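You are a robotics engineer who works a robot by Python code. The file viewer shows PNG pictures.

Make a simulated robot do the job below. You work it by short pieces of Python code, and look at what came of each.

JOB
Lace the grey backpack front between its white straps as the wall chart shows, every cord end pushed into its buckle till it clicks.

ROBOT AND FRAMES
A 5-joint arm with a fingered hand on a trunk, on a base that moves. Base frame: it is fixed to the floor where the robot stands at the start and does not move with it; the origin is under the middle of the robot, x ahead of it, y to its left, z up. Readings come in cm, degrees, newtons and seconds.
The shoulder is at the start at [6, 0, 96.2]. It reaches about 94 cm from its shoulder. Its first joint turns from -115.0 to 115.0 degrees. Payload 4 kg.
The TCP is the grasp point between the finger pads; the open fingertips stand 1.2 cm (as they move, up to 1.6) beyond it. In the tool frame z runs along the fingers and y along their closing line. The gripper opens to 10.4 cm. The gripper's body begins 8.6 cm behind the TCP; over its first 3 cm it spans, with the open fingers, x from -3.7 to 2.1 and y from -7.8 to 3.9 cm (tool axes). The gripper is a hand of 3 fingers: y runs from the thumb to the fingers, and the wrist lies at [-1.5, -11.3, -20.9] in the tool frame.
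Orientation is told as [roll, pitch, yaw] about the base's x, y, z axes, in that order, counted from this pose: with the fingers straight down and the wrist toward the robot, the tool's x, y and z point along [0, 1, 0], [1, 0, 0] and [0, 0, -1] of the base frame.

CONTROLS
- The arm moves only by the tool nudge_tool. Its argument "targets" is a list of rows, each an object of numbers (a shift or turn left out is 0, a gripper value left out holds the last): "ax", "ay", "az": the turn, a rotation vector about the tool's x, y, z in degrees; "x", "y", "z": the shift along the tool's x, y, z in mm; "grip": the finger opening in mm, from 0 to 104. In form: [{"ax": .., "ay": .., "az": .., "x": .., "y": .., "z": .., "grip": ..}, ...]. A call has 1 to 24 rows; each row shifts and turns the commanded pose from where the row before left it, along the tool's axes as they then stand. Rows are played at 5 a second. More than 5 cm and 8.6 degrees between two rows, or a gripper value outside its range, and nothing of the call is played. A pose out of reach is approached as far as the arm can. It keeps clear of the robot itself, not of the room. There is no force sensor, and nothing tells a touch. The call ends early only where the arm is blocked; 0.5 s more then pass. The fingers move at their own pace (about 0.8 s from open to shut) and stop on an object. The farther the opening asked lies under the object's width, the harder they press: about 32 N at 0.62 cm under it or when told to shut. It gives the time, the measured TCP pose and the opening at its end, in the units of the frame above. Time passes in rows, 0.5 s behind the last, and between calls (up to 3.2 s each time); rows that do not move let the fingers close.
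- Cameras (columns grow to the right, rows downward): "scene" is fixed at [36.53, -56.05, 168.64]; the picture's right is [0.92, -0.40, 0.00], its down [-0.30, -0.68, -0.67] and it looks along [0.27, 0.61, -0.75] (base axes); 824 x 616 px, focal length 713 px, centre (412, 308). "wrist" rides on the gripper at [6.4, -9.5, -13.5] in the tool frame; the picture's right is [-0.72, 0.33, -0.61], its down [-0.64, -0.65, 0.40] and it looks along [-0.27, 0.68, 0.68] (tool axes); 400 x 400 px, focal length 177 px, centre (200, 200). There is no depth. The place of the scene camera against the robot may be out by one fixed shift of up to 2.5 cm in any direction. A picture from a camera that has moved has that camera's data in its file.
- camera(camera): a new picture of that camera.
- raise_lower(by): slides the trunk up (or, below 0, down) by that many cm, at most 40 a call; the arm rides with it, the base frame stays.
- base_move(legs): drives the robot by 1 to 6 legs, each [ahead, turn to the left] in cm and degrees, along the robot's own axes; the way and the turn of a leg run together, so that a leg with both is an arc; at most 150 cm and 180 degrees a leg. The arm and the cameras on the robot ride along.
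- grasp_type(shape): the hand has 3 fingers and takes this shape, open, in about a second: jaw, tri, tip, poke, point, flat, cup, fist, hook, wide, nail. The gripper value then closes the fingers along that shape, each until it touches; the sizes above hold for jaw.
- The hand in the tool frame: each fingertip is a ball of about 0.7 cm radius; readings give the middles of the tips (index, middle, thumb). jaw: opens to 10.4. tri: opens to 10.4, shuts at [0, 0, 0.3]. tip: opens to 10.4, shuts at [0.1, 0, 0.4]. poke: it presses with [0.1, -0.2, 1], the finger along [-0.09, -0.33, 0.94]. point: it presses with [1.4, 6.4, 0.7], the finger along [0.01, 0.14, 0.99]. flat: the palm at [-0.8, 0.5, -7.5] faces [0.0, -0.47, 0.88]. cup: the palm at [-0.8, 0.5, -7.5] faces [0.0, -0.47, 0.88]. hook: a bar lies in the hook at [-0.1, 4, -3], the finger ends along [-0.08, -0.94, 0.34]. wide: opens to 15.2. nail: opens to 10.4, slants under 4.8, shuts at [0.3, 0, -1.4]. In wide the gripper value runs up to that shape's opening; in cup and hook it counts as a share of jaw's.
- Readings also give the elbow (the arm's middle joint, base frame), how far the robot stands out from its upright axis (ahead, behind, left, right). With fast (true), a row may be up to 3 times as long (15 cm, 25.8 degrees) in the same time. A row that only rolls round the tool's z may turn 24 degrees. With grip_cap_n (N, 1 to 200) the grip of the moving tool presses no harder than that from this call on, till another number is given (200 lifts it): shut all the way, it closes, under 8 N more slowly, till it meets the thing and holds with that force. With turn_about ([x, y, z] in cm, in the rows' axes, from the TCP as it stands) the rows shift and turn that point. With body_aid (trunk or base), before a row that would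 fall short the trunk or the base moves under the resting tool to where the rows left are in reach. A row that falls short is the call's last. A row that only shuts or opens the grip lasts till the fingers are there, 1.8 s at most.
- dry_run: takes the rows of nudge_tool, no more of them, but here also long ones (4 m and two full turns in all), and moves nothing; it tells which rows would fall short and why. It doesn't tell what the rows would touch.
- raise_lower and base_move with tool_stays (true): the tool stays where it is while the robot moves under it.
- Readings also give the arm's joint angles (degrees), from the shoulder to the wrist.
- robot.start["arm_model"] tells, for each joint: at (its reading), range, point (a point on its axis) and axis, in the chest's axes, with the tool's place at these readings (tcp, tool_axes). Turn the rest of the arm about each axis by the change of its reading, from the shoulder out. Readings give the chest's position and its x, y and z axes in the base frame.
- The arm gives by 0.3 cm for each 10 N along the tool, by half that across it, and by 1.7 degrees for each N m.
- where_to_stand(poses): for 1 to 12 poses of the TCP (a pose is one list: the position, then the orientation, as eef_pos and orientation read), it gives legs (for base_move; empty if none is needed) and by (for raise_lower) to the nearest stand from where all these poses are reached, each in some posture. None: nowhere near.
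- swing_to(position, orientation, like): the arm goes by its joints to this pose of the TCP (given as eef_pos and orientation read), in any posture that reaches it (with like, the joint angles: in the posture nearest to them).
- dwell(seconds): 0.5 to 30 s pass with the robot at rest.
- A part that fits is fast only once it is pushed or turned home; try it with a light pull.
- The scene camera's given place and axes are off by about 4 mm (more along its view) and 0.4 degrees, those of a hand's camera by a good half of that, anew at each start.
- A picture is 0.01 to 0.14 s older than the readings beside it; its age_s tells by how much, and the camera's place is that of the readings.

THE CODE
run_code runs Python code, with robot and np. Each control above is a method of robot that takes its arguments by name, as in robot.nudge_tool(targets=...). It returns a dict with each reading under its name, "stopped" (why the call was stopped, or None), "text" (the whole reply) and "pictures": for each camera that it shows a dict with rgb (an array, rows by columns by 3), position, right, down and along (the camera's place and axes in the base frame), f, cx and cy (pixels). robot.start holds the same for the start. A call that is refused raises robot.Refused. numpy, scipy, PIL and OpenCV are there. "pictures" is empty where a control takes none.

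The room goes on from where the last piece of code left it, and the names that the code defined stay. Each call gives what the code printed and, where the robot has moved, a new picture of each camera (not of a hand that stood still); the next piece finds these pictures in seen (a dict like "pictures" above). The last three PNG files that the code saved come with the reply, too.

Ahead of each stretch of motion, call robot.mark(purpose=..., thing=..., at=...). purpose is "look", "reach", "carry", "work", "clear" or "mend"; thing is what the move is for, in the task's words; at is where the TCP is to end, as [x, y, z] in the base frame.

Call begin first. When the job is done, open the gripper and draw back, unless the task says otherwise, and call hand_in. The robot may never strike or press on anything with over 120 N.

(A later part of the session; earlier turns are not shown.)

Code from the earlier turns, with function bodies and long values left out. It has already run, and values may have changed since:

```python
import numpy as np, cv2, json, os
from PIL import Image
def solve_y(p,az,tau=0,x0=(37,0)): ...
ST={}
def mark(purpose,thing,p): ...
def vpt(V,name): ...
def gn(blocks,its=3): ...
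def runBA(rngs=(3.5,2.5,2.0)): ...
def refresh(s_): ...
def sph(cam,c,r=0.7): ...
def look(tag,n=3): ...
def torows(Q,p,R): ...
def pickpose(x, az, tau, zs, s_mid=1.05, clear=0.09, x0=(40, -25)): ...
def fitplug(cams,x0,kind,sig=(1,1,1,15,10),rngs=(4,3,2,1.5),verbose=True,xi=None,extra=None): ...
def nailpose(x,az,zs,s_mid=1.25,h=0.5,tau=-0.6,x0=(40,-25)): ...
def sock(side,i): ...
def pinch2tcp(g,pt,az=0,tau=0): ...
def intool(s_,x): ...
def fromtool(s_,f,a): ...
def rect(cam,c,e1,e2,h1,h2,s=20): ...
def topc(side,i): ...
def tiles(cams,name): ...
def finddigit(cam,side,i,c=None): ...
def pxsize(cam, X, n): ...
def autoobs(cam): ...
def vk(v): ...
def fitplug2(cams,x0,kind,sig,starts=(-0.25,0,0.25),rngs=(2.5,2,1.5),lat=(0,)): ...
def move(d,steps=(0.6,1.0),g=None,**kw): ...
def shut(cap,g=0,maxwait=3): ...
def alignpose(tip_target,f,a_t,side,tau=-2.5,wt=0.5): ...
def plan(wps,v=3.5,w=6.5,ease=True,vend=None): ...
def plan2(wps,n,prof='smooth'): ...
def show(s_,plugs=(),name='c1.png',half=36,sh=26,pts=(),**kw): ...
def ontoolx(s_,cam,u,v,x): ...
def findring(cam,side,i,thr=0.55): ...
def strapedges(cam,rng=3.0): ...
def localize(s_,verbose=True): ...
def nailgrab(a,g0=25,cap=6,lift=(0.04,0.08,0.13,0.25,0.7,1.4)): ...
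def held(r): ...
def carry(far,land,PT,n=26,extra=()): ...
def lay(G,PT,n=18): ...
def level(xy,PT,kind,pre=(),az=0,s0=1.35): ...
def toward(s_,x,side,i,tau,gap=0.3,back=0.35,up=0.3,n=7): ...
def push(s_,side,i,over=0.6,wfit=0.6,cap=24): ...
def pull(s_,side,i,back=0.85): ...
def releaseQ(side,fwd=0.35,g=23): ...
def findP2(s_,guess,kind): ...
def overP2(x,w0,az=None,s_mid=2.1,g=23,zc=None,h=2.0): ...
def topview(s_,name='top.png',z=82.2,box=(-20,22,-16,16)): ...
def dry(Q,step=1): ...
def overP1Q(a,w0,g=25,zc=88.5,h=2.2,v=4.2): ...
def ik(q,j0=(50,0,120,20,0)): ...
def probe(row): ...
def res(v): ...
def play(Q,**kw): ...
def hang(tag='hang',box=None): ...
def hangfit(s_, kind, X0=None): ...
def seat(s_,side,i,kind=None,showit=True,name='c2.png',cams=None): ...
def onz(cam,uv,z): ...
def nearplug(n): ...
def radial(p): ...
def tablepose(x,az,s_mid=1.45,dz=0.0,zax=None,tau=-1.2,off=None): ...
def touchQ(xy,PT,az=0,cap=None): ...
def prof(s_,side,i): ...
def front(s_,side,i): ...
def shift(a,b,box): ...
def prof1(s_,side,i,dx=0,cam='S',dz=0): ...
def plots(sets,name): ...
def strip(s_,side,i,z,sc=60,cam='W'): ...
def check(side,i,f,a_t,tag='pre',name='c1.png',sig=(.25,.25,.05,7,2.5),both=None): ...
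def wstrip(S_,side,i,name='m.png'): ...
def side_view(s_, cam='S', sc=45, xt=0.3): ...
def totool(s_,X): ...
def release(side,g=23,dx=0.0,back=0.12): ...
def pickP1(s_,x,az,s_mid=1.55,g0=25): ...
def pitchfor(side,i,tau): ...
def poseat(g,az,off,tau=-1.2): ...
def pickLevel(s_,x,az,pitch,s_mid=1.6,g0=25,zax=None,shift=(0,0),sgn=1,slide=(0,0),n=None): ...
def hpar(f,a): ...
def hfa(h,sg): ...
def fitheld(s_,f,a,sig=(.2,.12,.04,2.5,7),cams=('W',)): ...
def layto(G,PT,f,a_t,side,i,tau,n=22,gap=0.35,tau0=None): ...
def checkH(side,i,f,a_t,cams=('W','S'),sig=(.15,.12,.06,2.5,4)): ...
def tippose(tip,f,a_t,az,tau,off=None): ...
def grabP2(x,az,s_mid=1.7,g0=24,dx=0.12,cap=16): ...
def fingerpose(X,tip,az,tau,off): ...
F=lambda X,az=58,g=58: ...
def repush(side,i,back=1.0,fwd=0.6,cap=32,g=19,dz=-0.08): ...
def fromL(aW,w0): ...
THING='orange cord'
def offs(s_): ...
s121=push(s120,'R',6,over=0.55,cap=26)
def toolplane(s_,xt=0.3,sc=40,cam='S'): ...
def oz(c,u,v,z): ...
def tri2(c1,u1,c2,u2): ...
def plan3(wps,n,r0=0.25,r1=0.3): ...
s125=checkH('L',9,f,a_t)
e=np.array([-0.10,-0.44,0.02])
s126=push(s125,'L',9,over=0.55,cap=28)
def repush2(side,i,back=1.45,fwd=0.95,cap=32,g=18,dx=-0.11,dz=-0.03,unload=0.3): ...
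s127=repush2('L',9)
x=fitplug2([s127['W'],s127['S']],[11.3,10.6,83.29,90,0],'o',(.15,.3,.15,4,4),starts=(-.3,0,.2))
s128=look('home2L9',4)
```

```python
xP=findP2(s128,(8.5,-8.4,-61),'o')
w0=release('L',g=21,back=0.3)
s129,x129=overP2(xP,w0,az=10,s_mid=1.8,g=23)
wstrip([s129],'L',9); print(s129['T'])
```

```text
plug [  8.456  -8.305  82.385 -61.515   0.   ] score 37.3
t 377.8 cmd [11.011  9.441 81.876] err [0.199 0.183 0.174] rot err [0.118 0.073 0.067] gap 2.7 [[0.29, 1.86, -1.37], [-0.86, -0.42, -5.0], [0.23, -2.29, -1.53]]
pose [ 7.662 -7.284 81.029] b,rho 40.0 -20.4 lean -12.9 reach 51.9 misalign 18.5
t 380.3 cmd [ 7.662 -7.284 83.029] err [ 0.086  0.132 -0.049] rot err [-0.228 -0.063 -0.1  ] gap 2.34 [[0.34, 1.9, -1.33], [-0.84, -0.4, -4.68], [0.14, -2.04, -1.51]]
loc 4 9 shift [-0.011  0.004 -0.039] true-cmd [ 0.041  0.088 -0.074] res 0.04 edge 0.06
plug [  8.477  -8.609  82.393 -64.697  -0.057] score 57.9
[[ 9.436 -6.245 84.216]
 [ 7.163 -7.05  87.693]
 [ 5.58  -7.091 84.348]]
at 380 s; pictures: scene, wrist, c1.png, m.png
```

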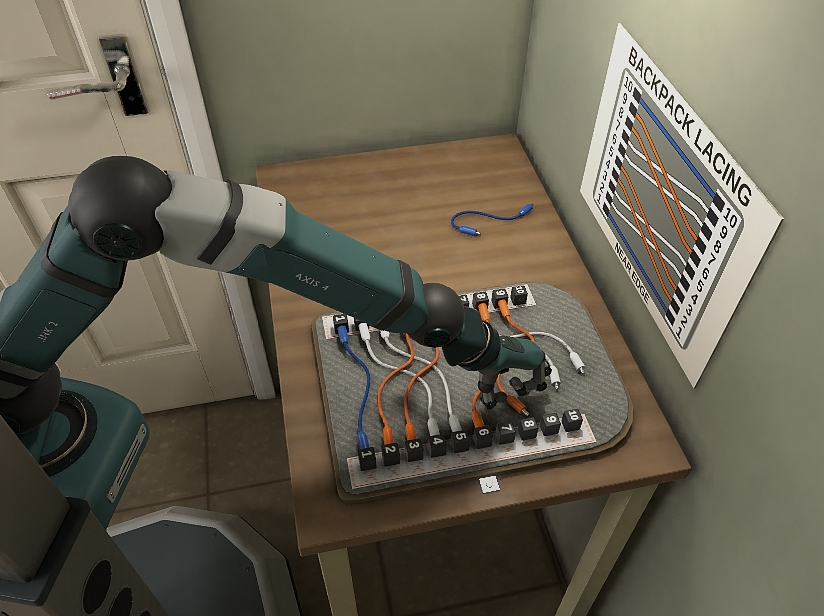

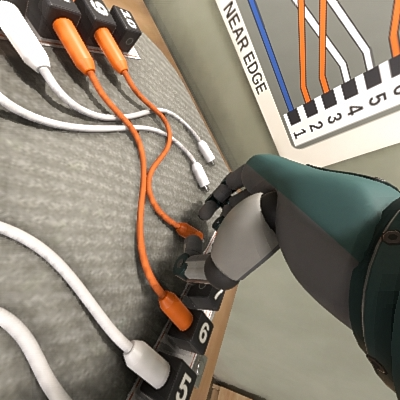

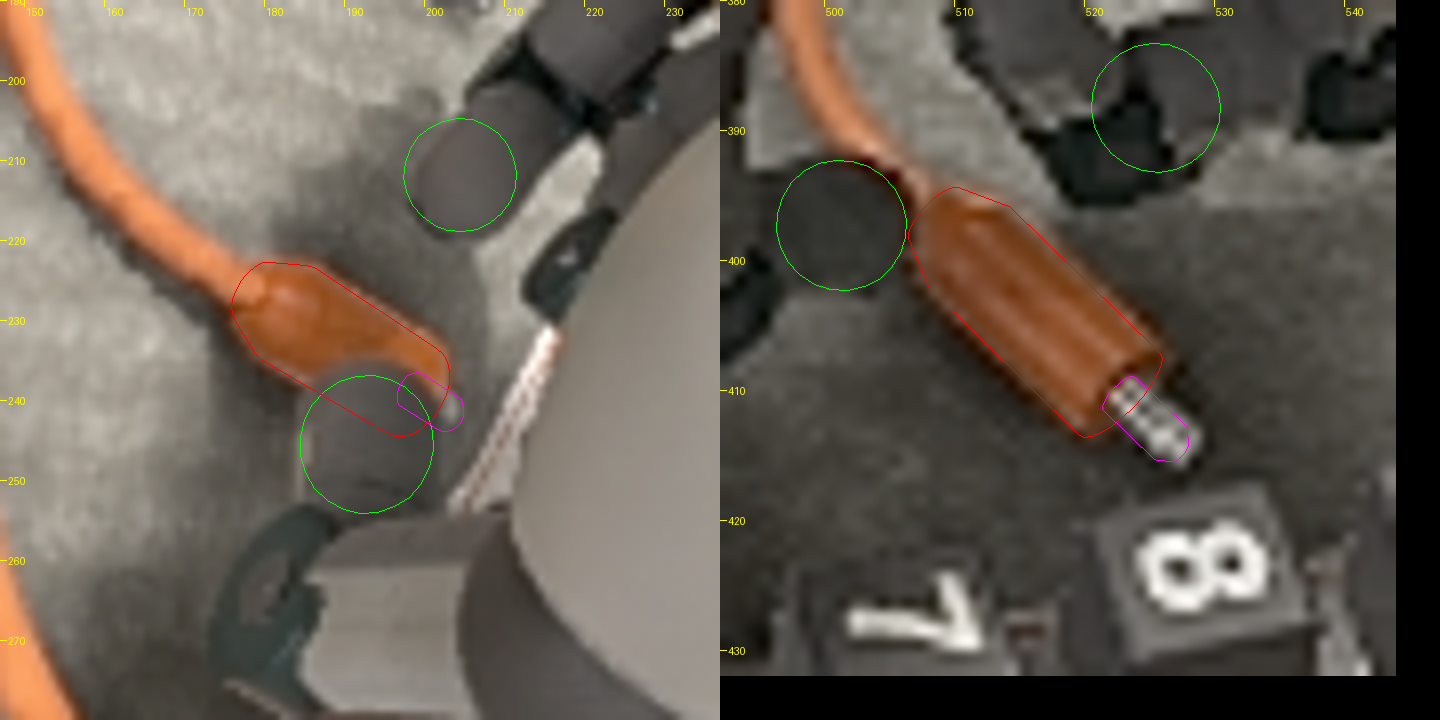

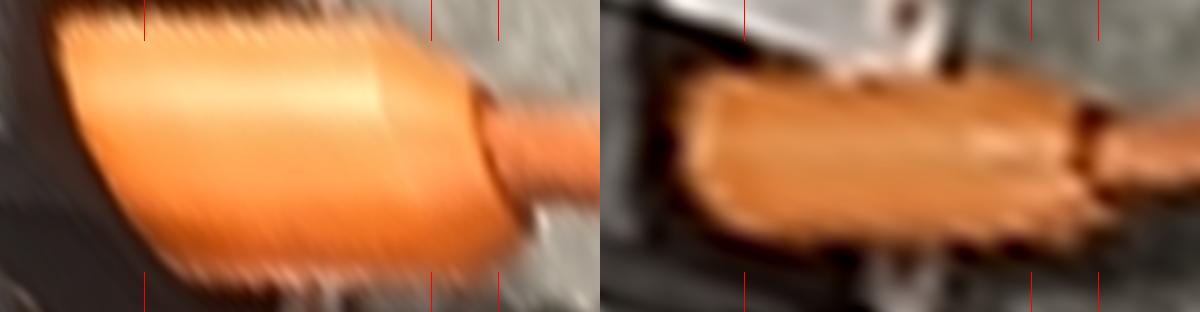

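```python
xP=x129.copy(); xP[0]+=0.05; xP[1]-=0.05
print(offs(s129))
s130,x130,ok=pickLevel(s129,xP,10,-4.5,s_mid=1.72,g0=23,zax=82.385,shift=(0.1,0),sgn=-1,slide=(-0.3,0.1))
localize(s130); x130=fitplug2([s130['W'],s130['S']],x130,'o',(.25,.25,0.04,6,1.5),lat=(-.2,0,.2)); print(intool(s130,x130)); show(s130,[x130],name='c2.png')
```

```text
[ 0.104  0.093 -0.08 ]
az 10 -> -1.3 lean -13.2 -> -4.5
t 383.5 cmd [ 7.559 -7.46  80.93 ] err [0.169 0.151 0.15 ] rot err [-0.103  0.102 -0.03 ] gap 1.06 [[0.34, 1.17, -1.4], [-0.91, -0.26, -5.56], [0.29, -1.29, -1.54]]
t 384.7 cmd [ 7.559 -7.46  81.05 ] err [ 0.147  0.004 -0.   ] rot err [-0.11   0.004 -0.129] gap 0.75 [[0.32, 0.99, -1.36], [-0.91, -0.2, -5.87], [0.29, -1.29, -1.54]]
tips apart 2.29
tips [ 8.617 -7.    82.421] [ 6.334 -6.968 82.552]
plug [  7.773  -8.655  82.402 -84.723   0.239] score 41.5
(array([-1.346,  0.181, -1.226]), array([-0.991,  0.113,  0.077]), np.float64(4.404249919966887), np.float64(173.49282624871412))
loc 2 5 shift [ 0.001  0.024 -0.091] true-cmd [ 0.089  0.078 -0.072] res 0.01 edge 0.06
plug [  7.72   -8.559  82.405 -84.349   0.468] score 56.2
(array([-1.284,  0.126, -1.327]), array([-0.99 ,  0.119,  0.072]), np.float64(4.148458872572345), np.float64(173.1350436746159))
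at 385 s; pictures: scene, wrist, c1.png, c2.png
```

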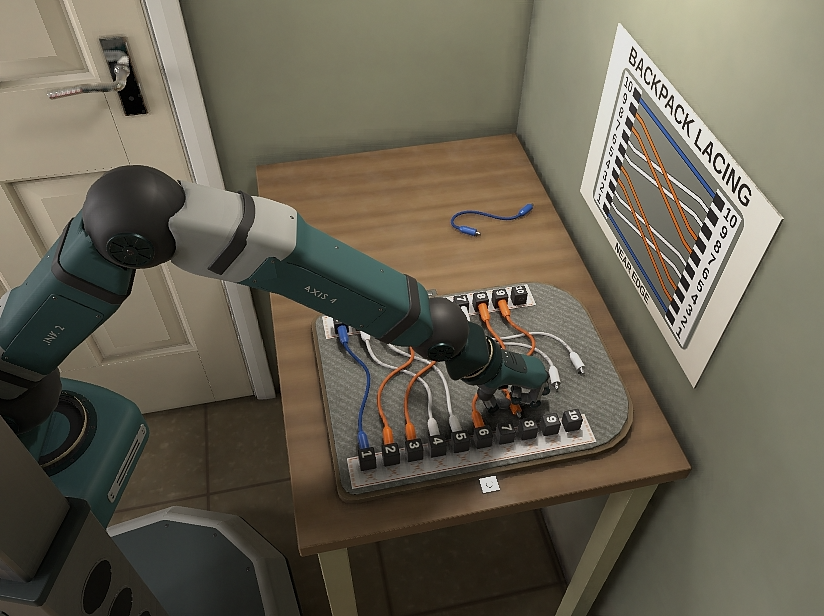

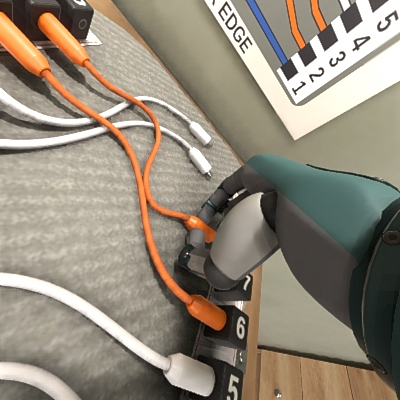

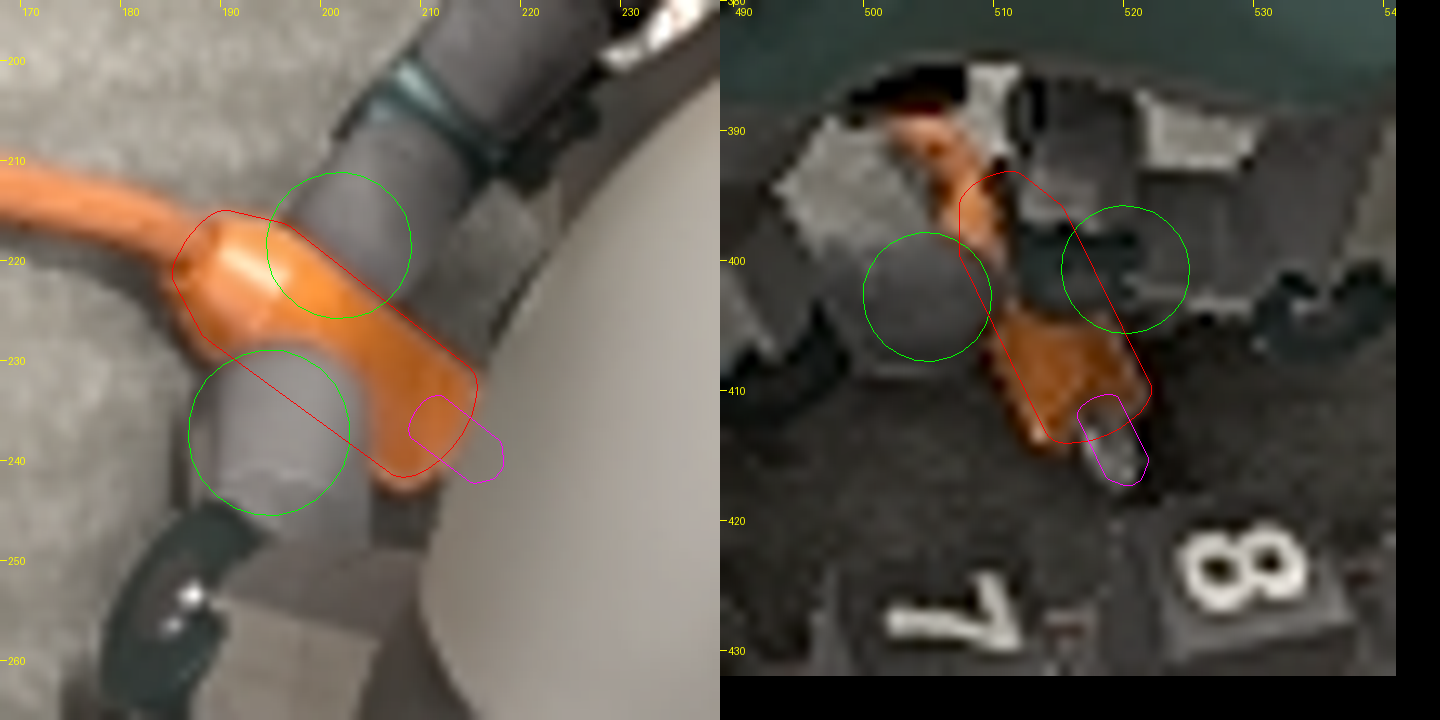

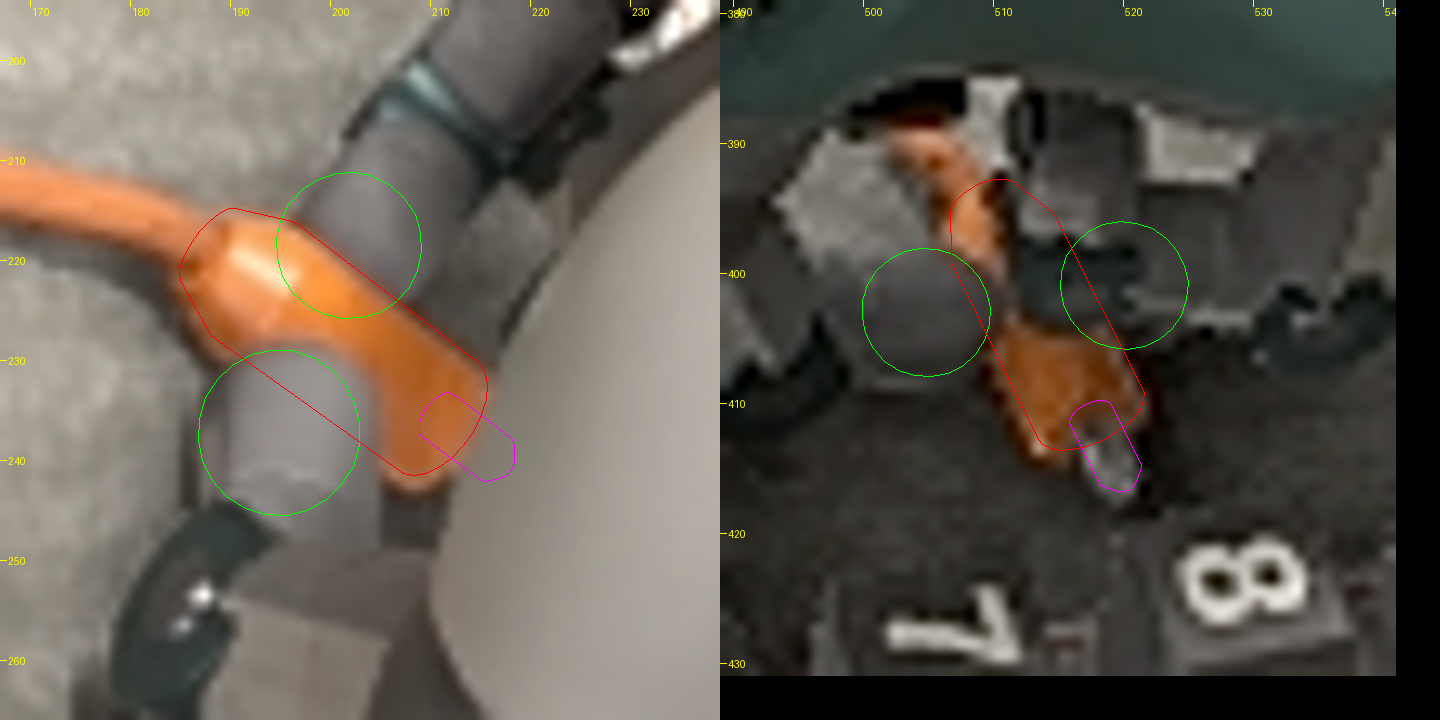

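```python
def release(side,g=20,dx=0.1,back=0.3,dz=0.2):
    sg=1 if side=='L' else -1; p=ST['p'].copy(); b,rho=ST['b'],ST['rho']
    q=p+[dx,-sg*back,dz]
    mark('clear',THING+' end',q+[0,-sg*0.5,2.5])
    play([[*(p+[0,-sg*back*0.6,0]),b,rho,g],[*(p+[dx*0.5,-sg*back,dz*0.4]),b,rho,g],[*q,b,rho,g]])
    return [[q[0],q[1]-sg*0.35,q[2]+2.0,b,rho,g]]
x=np.array([7.56,-8.70,82.40,-88,0.3])
mark('carry',THING+' end, right buckle 7',sock('R',7)+[0,2.8,-1.3])
s131=toward(s130,x,'R',7,15)
```

```text
align: az -89.2 el -2.0 lean -2.9 tau 14.7
t 386.5 cmd [ 4.413 -8.47  82.084] err [ 0.084  0.177 -0.044] rot err [0.016 0.154 0.052] gap 0.75 [[0.32, 0.99, -1.36], [-0.91, -0.2, -5.87], [0.29, -1.29, -1.54]]
loc 2 9 shift [-0.028 -0.08  -0.043] true-cmd [ 0.051  0.157 -0.128] res 0.06 edge 0.06
plug [  4.671  -9.524  83.311 -89.772  -1.936] score 65.1
(array([-1.275, -0.101, -1.308]), array([-0.996,  0.047,  0.075]), np.float64(4.3235512852725), np.float64(177.29590302864813))
tip-socket fit [-0.135  0.591 -0.013] rigid [-0.062  0.437 -0.018]
at 386 s; pictures: scene, wrist, c1.png
```

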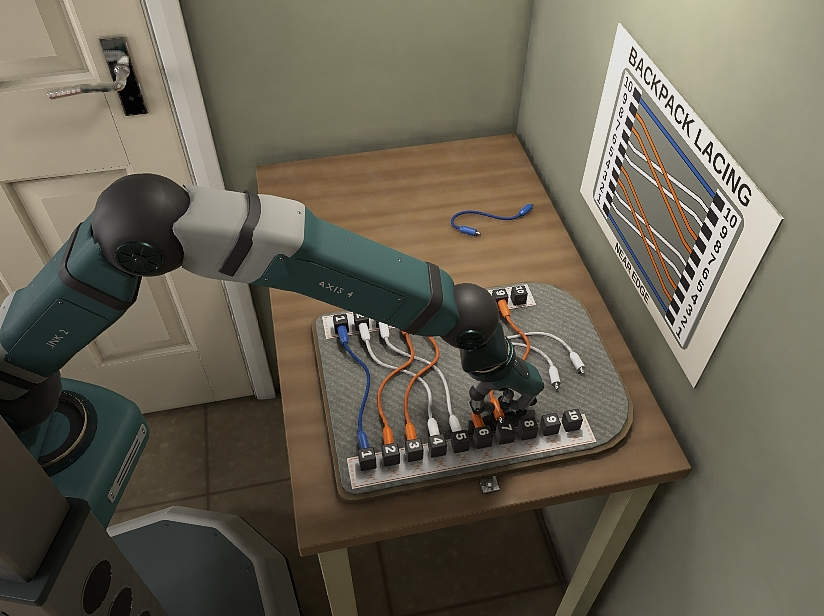

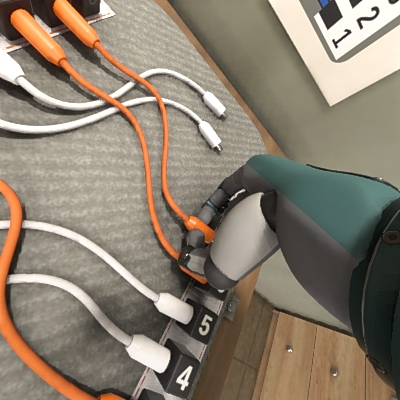

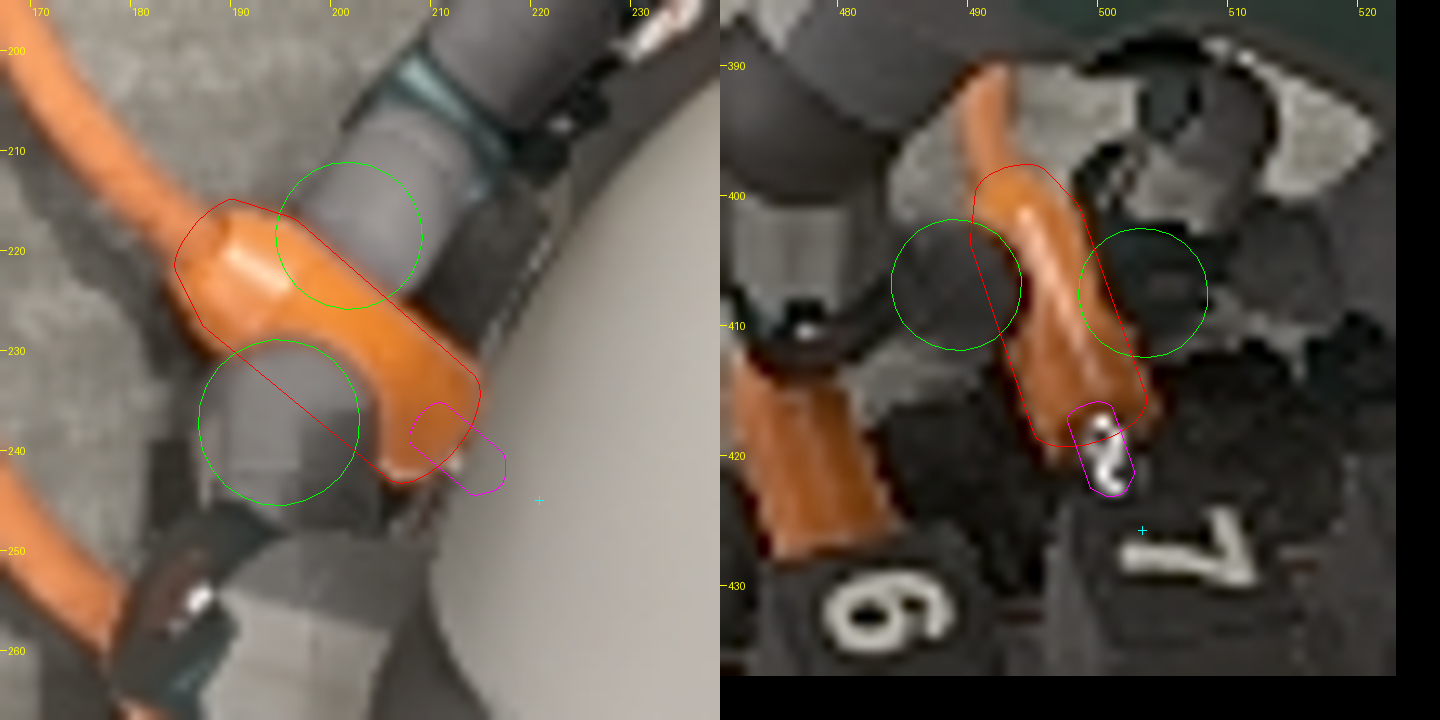

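```python
e=np.array([-0.09,0.46,-0.02]); s131['e']=(e,e)
s132=push(s131,'R',7,over=0.55,cap=27); wstrip([s132],'R',7)
```

```text
t 388.3 cmd [  4.503 -10.38   82.104] err [ 0.094  0.802 -0.014] rot err [-0.603 -1.175 -1.553] gap 0.56 [[0.26, 0.87, -1.36], [-0.95, -0.32, -5.95], [0.36, -1.26, -1.6]]
loc 2 10 shift [-0.048 -0.017 -0.038] true-cmd [ 0.081  0.7   -0.021] res 0.07 edge 0.08
plug [  4.633 -10.52   83.571 -93.12   -3.319] score 59.0
PUSH proud 0.49 force 36.2 face-socket [-0.176  0.495  0.277]
at 388 s; pictures: scene, wrist, c2.png, m.png
```

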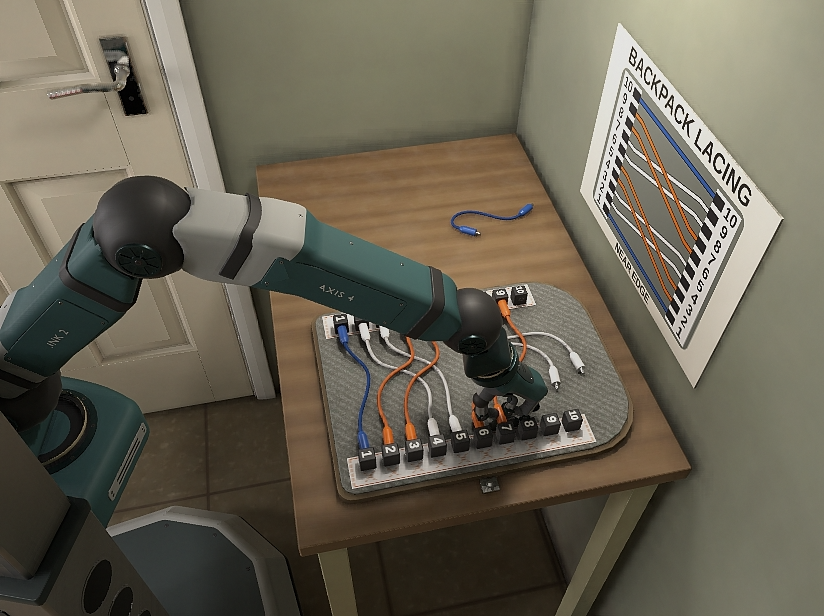

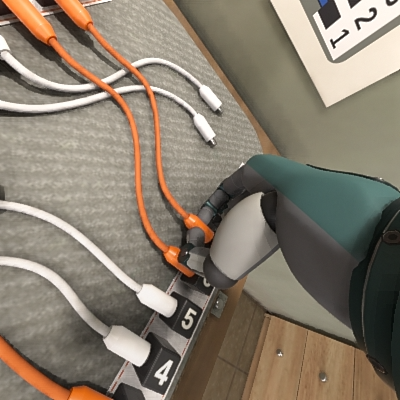

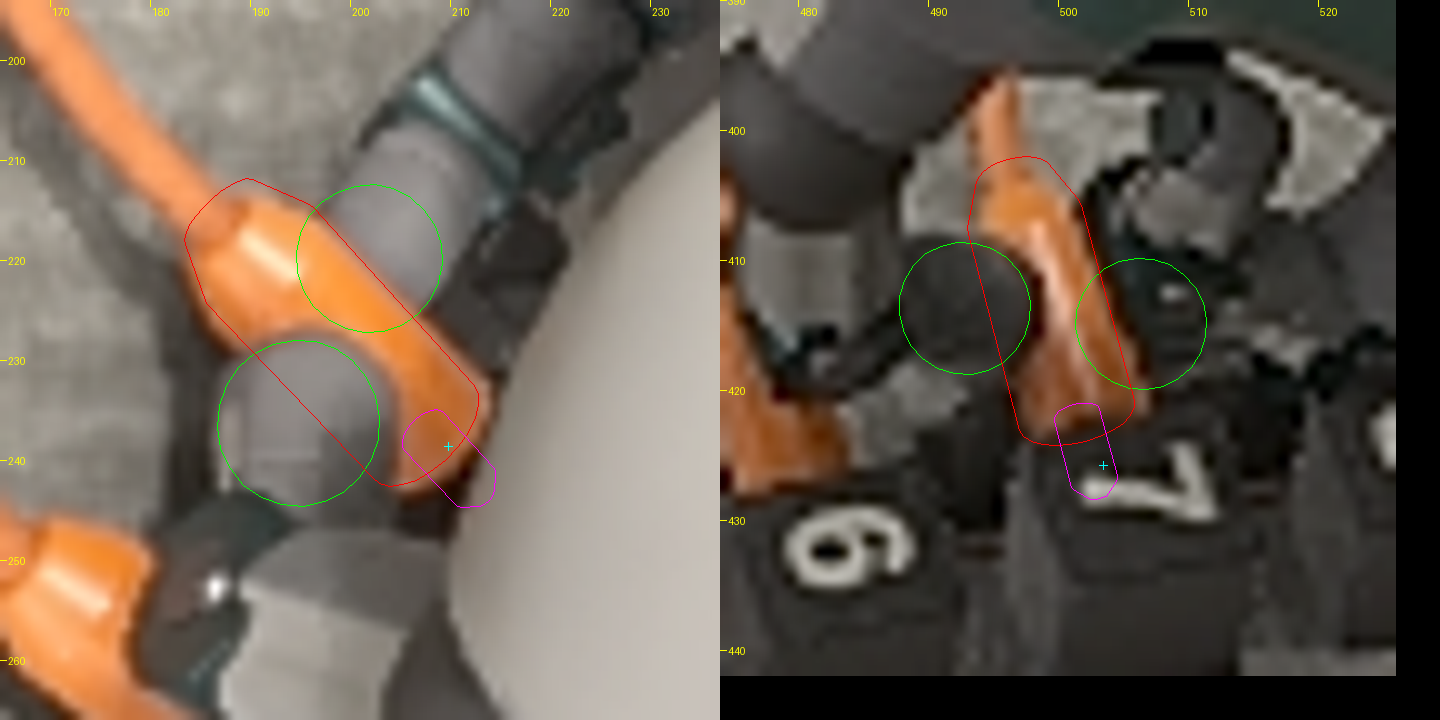

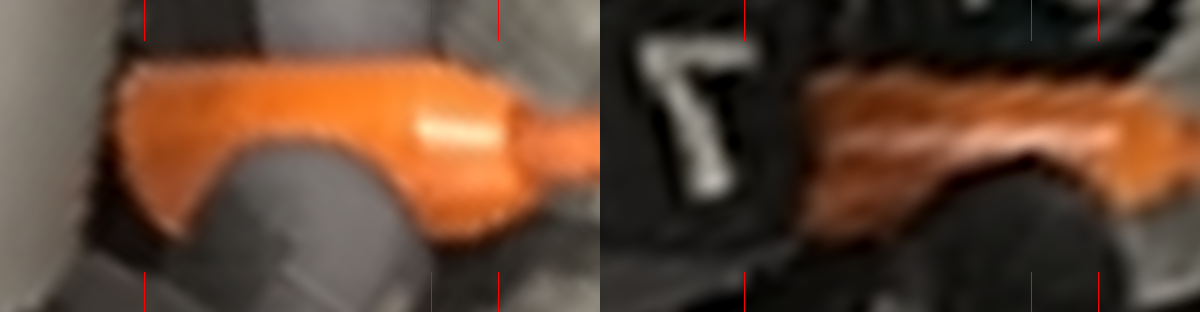

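```python
print(s132['T'],sock('R',7))
s133=repush2('R',7,back=1.02,fwd=0.6,cap=30,g=16,dx=0.0,dz=-0.02,unload=0.6); wstrip([s132,s133],'R',7); show(s133,[np.r_[sock('R',7),-90,0]])
```

```text
[[  5.76   -9.322  83.162]
 [  5.755 -10.167  87.982]
 [  3.754  -9.189  83.913]] [  4.809 -11.015  83.294]
t 390.5 cmd [ 4.503 -9.36  82.084] err [0.287 0.045 0.176] rot err [-0.219 -0.33  -0.515] gap 0.63 [[0.3, 0.97, -1.28], [-0.9, -0.41, -5.57], [0.26, -1.29, -1.49]]
loc 2 13 shift [ 0.008 -0.018 -0.069] true-cmd [0.181 0.07  0.136] res 0.07 edge -0.02
[[ 5.946 -8.942 83.199]
 [ 5.667 -9.862 87.762]
 [ 3.809 -8.913 83.965]]
at 391 s; pictures: scene, wrist, m.png, c1.png
```

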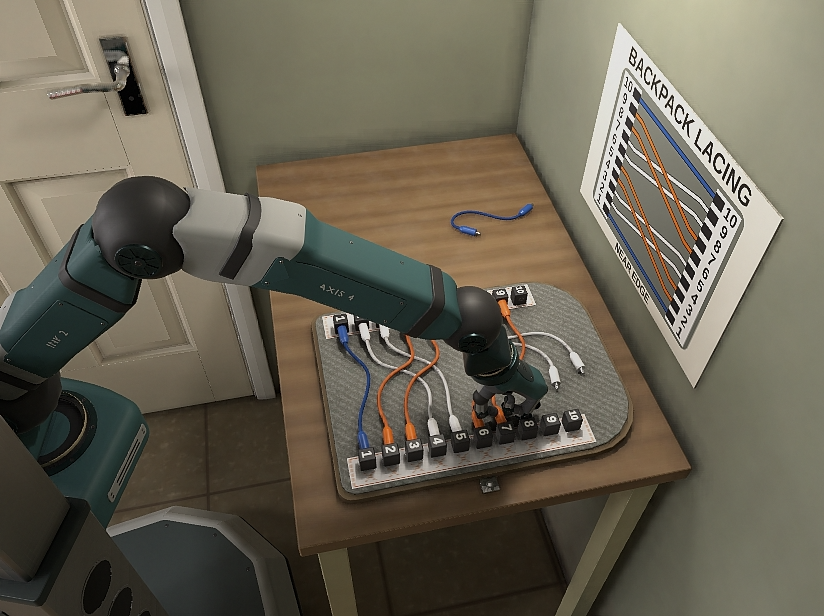

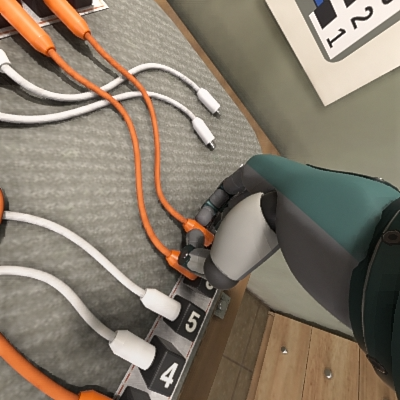

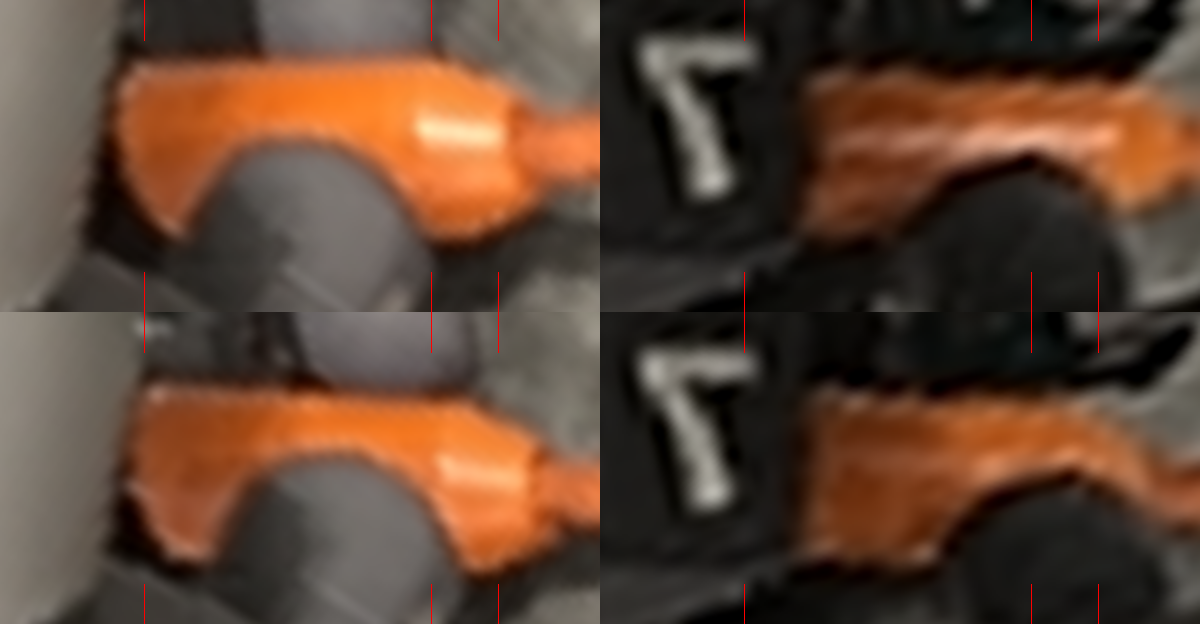

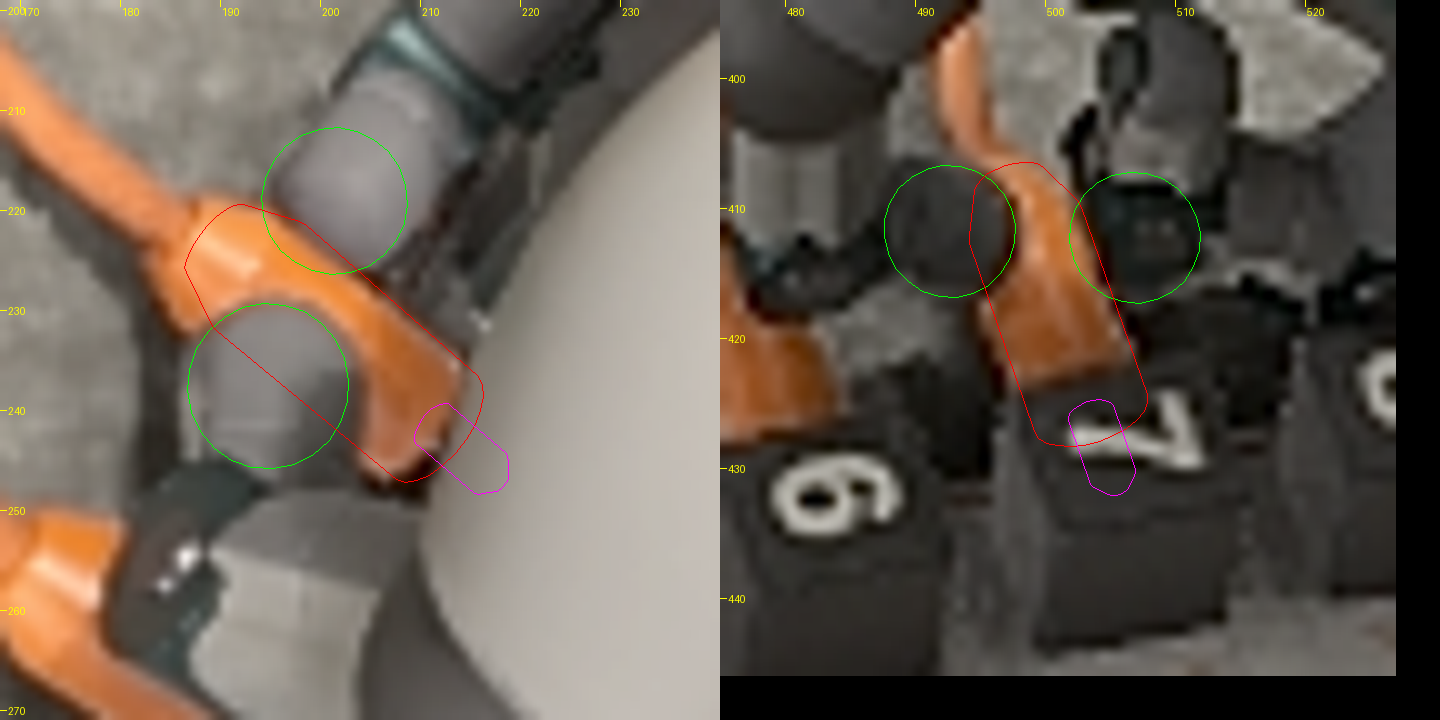

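```python
def pushrot(d,daz,steps=(0.3,0.6,0.85,1,1),rs=(0.6,1,1,1,1),dtau=0,**kw):
    R=ST['R']; az=np.degrees(np.arctan2(R[1,1],R[0,1])); tau=-np.degrees(np.arcsin(R[2,1])); T=np.array(ST['r']['fingertips']); pt=(T[0]+T[2])/2
    g=ST['p']+R@pt; d=np.array(d,float); Q=[]
    for k,u in zip(steps,rs):
        Q.append(pinch2tcp(g+d*[u,k,u],pt,az+daz*u,tau+dtau*u)+[0])
    print(az,tau,np.round(Q[-1],2)); return play(Q,**kw)
mark('work','orange cord end, right buckle 7',ST['p']+[0,-0.68,0.08])
r=pushrot([0.03,-0.68,0.1],3.5)
s134=look('home2R7',4); localize(s134); wstrip([s134,s121],'R',7); print(s134['T'])
Image.fromarray(np.vstack([np.hstack([strip(s,'R',i,83.29),strip(s,'R',i,83.29,cam='S')]) for s,i in ((s134,7),(s121,6),(s134,5),(s134,4))])).save('m.png')
```

```text
-1.996604485294687 14.687167696223005 [  4.56 -10.1   82.2   22.81 -13.37   0.  ]
t 391.6 cmd [  4.56  -10.097  82.197] err [0.138 0.529 0.173] rot err [-0.227 -0.196 -0.412] gap 0.56 [[0.3, 0.97, -1.28], [-0.99, -0.15, -5.89], [0.57, -1.27, -1.48]]
loc 4 11 shift [-0.038 -0.003 -0.047] true-cmd [0.156 0.49  0.024] res 0.13 edge -0.02
[[ 5.953 -9.143 83.182]
 [ 6.085 -9.979 88.025]
 [ 3.821 -8.926 83.913]]
at 392 s; pictures: scene, wrist, m.png
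```

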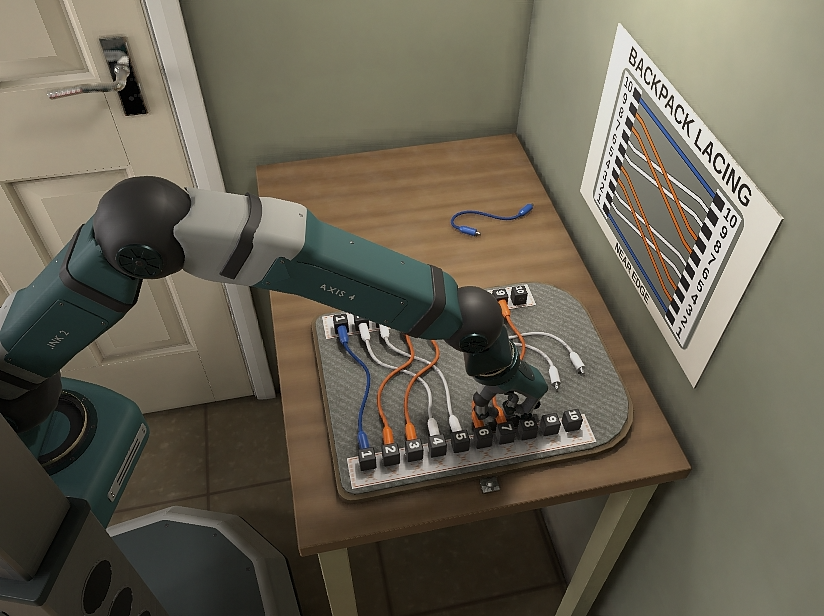

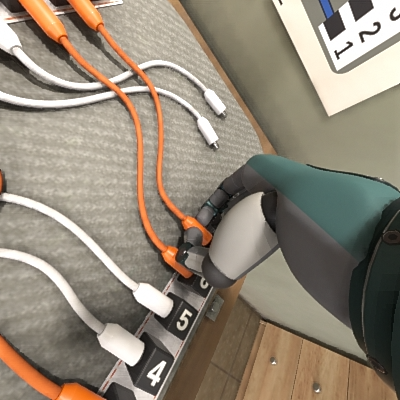

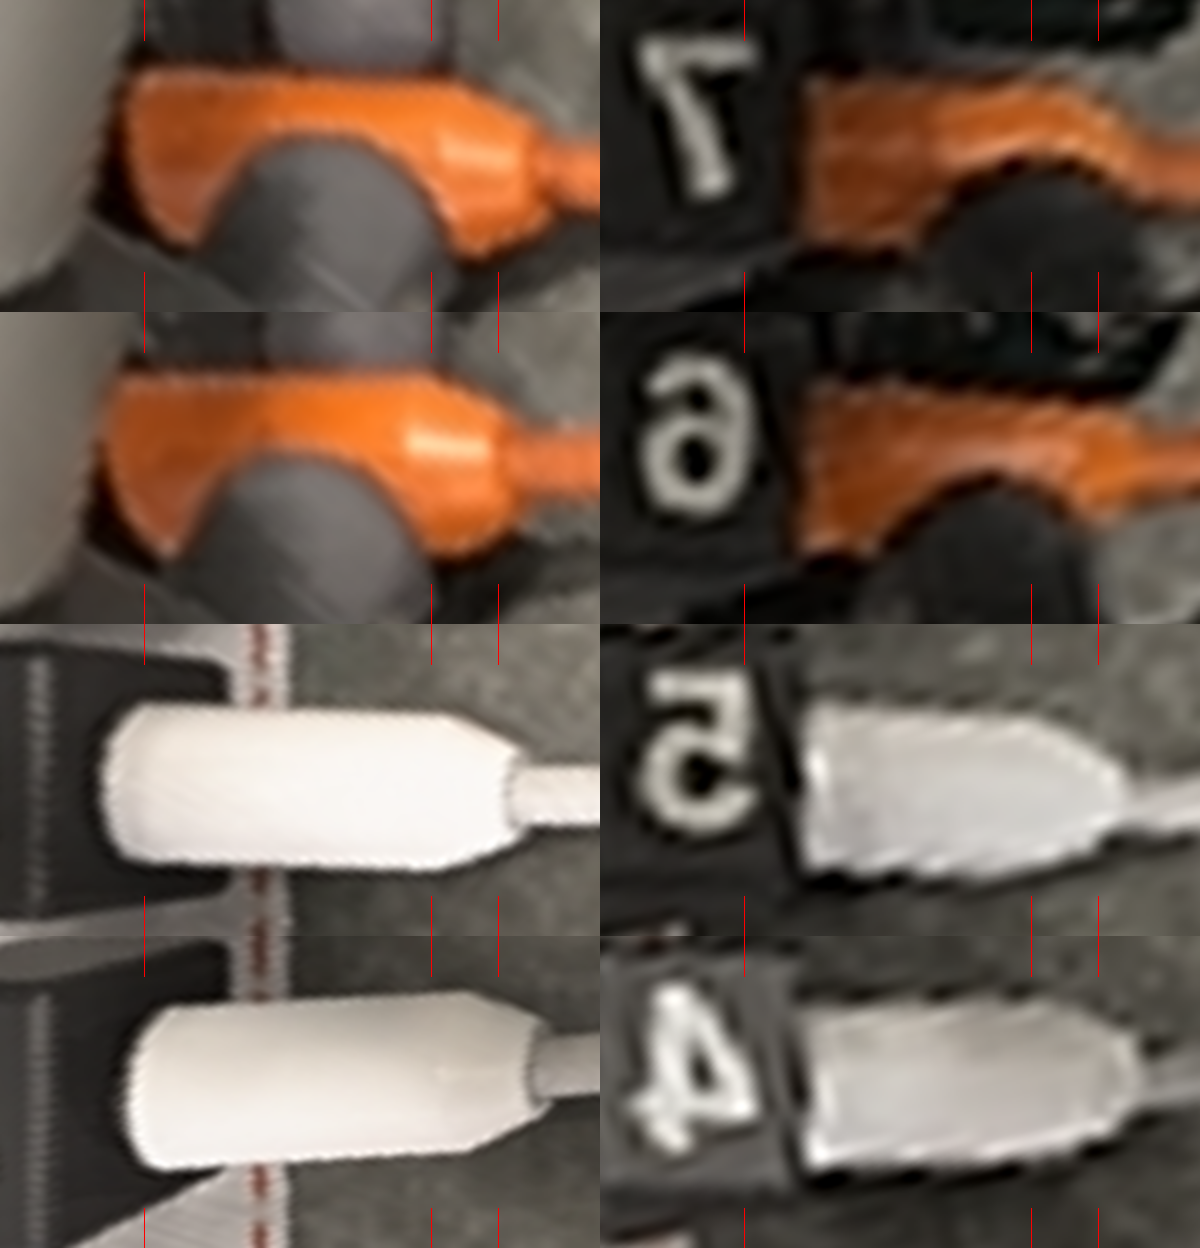

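```python
r=pushrot([0.03,-0.17,0.26],0,steps=(0.4,1,1),rs=(0.6,1,1))
s135=look('home3R7',4); localize(s135); print(s135['T'])
Image.fromarray(np.vstack([np.hstack([strip(s,'R',i,83.29),strip(s,'R',i,83.29,cam='S')]) for s,i in ((s134,7),(s135,7),(s121,6))])).save('m.png')
```

```text
1.5033557987462776 14.68716769631354 [  4.59 -10.27  82.46  22.82 -13.54   0.  ]
t 392.5 cmd [  4.59  -10.268  82.457] err [ 0.182  0.532 -0.097] rot err [-0.246 -0.375 -0.604] gap 0.56 [[0.3, 0.97, -1.28], [-0.99, -0.15, -5.89], [0.57, -1.27, -1.48]]
loc 3 13 shift [-0.02   0.025 -0.087] true-cmd [ 0.14   0.472 -0.055] res 0.25 edge -0.0
[[  5.964  -9.327  83.365]
 [  6.089 -10.154  88.209]
 [  3.829  -9.117  84.092]]
at 392 s; pictures: scene, wrist, m.png
```

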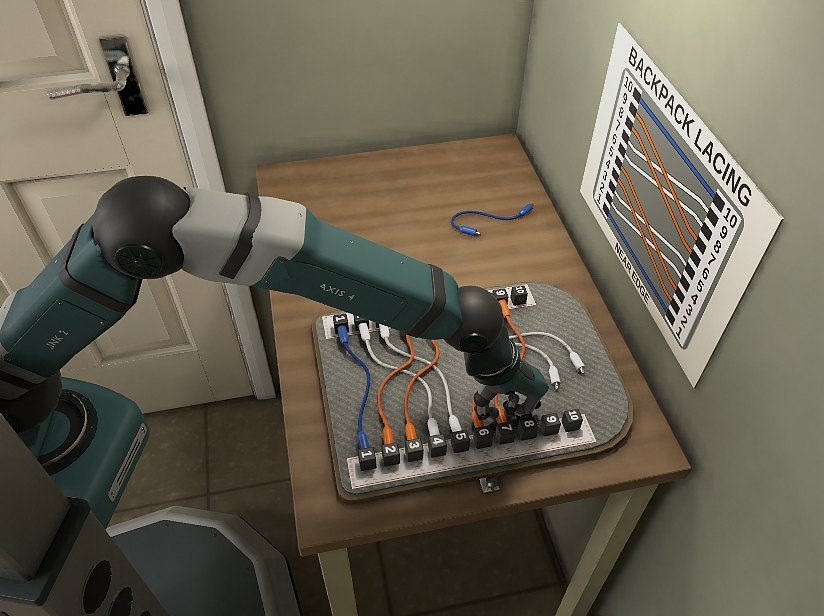

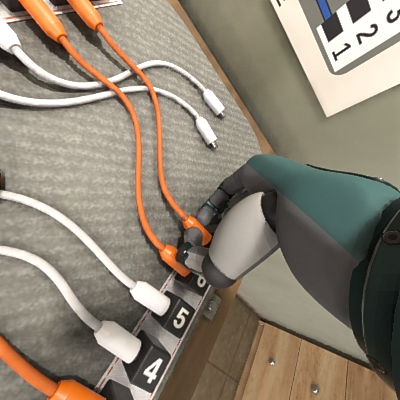

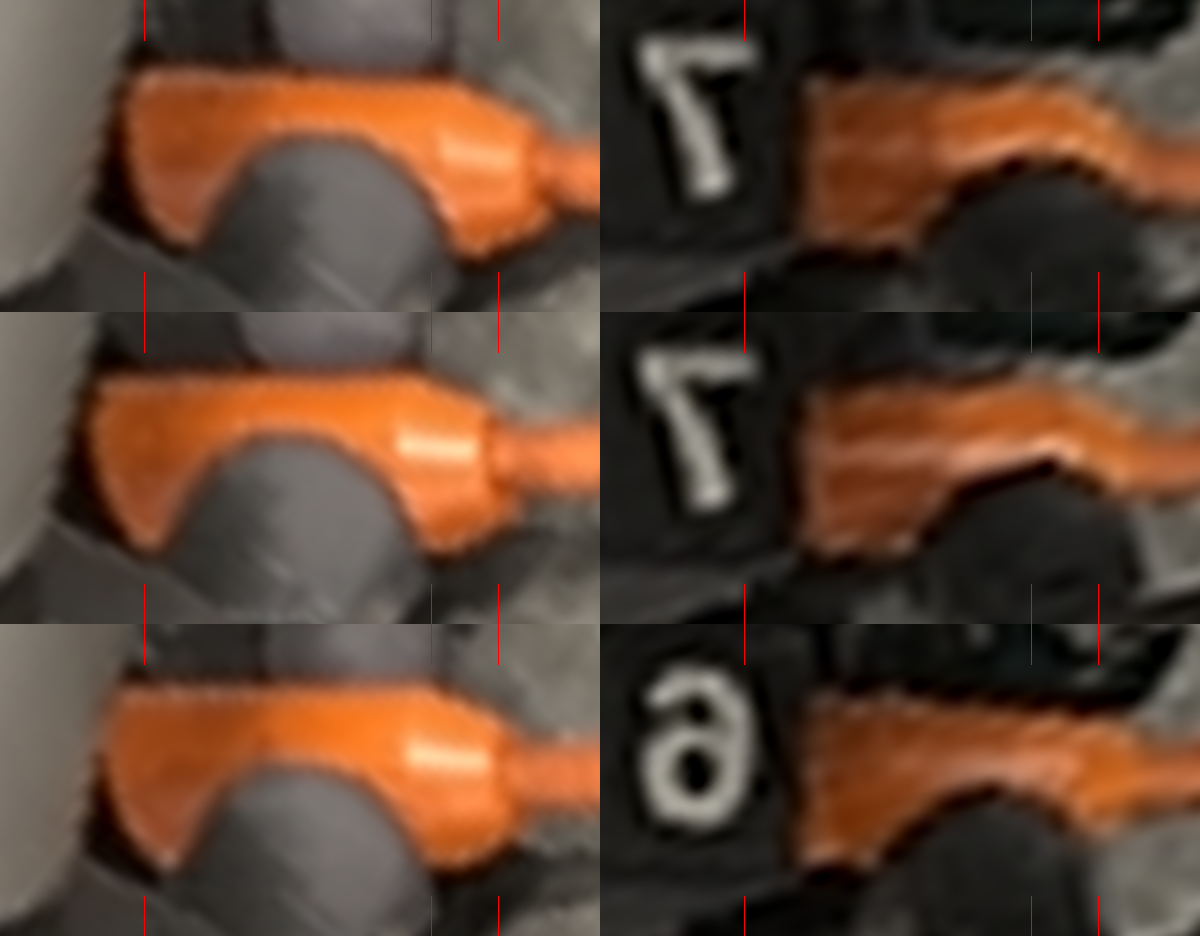

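```python
KIND='w'; 
xP=findP2(s135,(14.8,-5.0,-97),'w')
w0=release('R',g=19,back=0.45,dx=0.08,dz=0.05); w0[0][2]+=0.2
THING='white cord'
s136,x136=overP2(xP,w0,az=-6,s_mid=2.0,g=20,zc=85.2); print(s136['T']); topview(s136)
```

```text
plug [ 14.724  -5.122  82.385 -98.882   0.034] score 34.7
t 393.5 cmd [ 4.67  -9.818 82.507] err [0.236 0.23  0.173] rot err [-0.206 -0.168 -0.192] gap 2.04 [[0.31, 1.74, -1.43], [-0.83, -0.48, -5.12], [0.43, -1.78, -1.48]]
pose [14.982 -3.377 80.929] b,rho 38.2 3.0 lean 1.9 reach 59.2 misalign -2.9
t 395.4 cmd [14.982 -3.377 82.929] err [0.063 0.057 0.031] rot err [-0.198  0.122 -0.056] gap 2.02 [[0.31, 1.74, -1.43], [-0.86, -0.4, -4.75], [0.27, -1.79, -1.59]]
loc 6 10 shift [ 0.086 -0.046 -0.111] true-cmd [ 0.134  0.059 -0.095] res 0.03 edge 0.2
plug [ 14.712  -5.221  82.39  -98.798   0.023] score 75.0
[[16.838 -3.229 84.315]
 [14.501 -4.275 87.542]
 [13.319 -2.914 84.389]]
at 395 s; pictures: scene, wrist, c1.png, top.png
```

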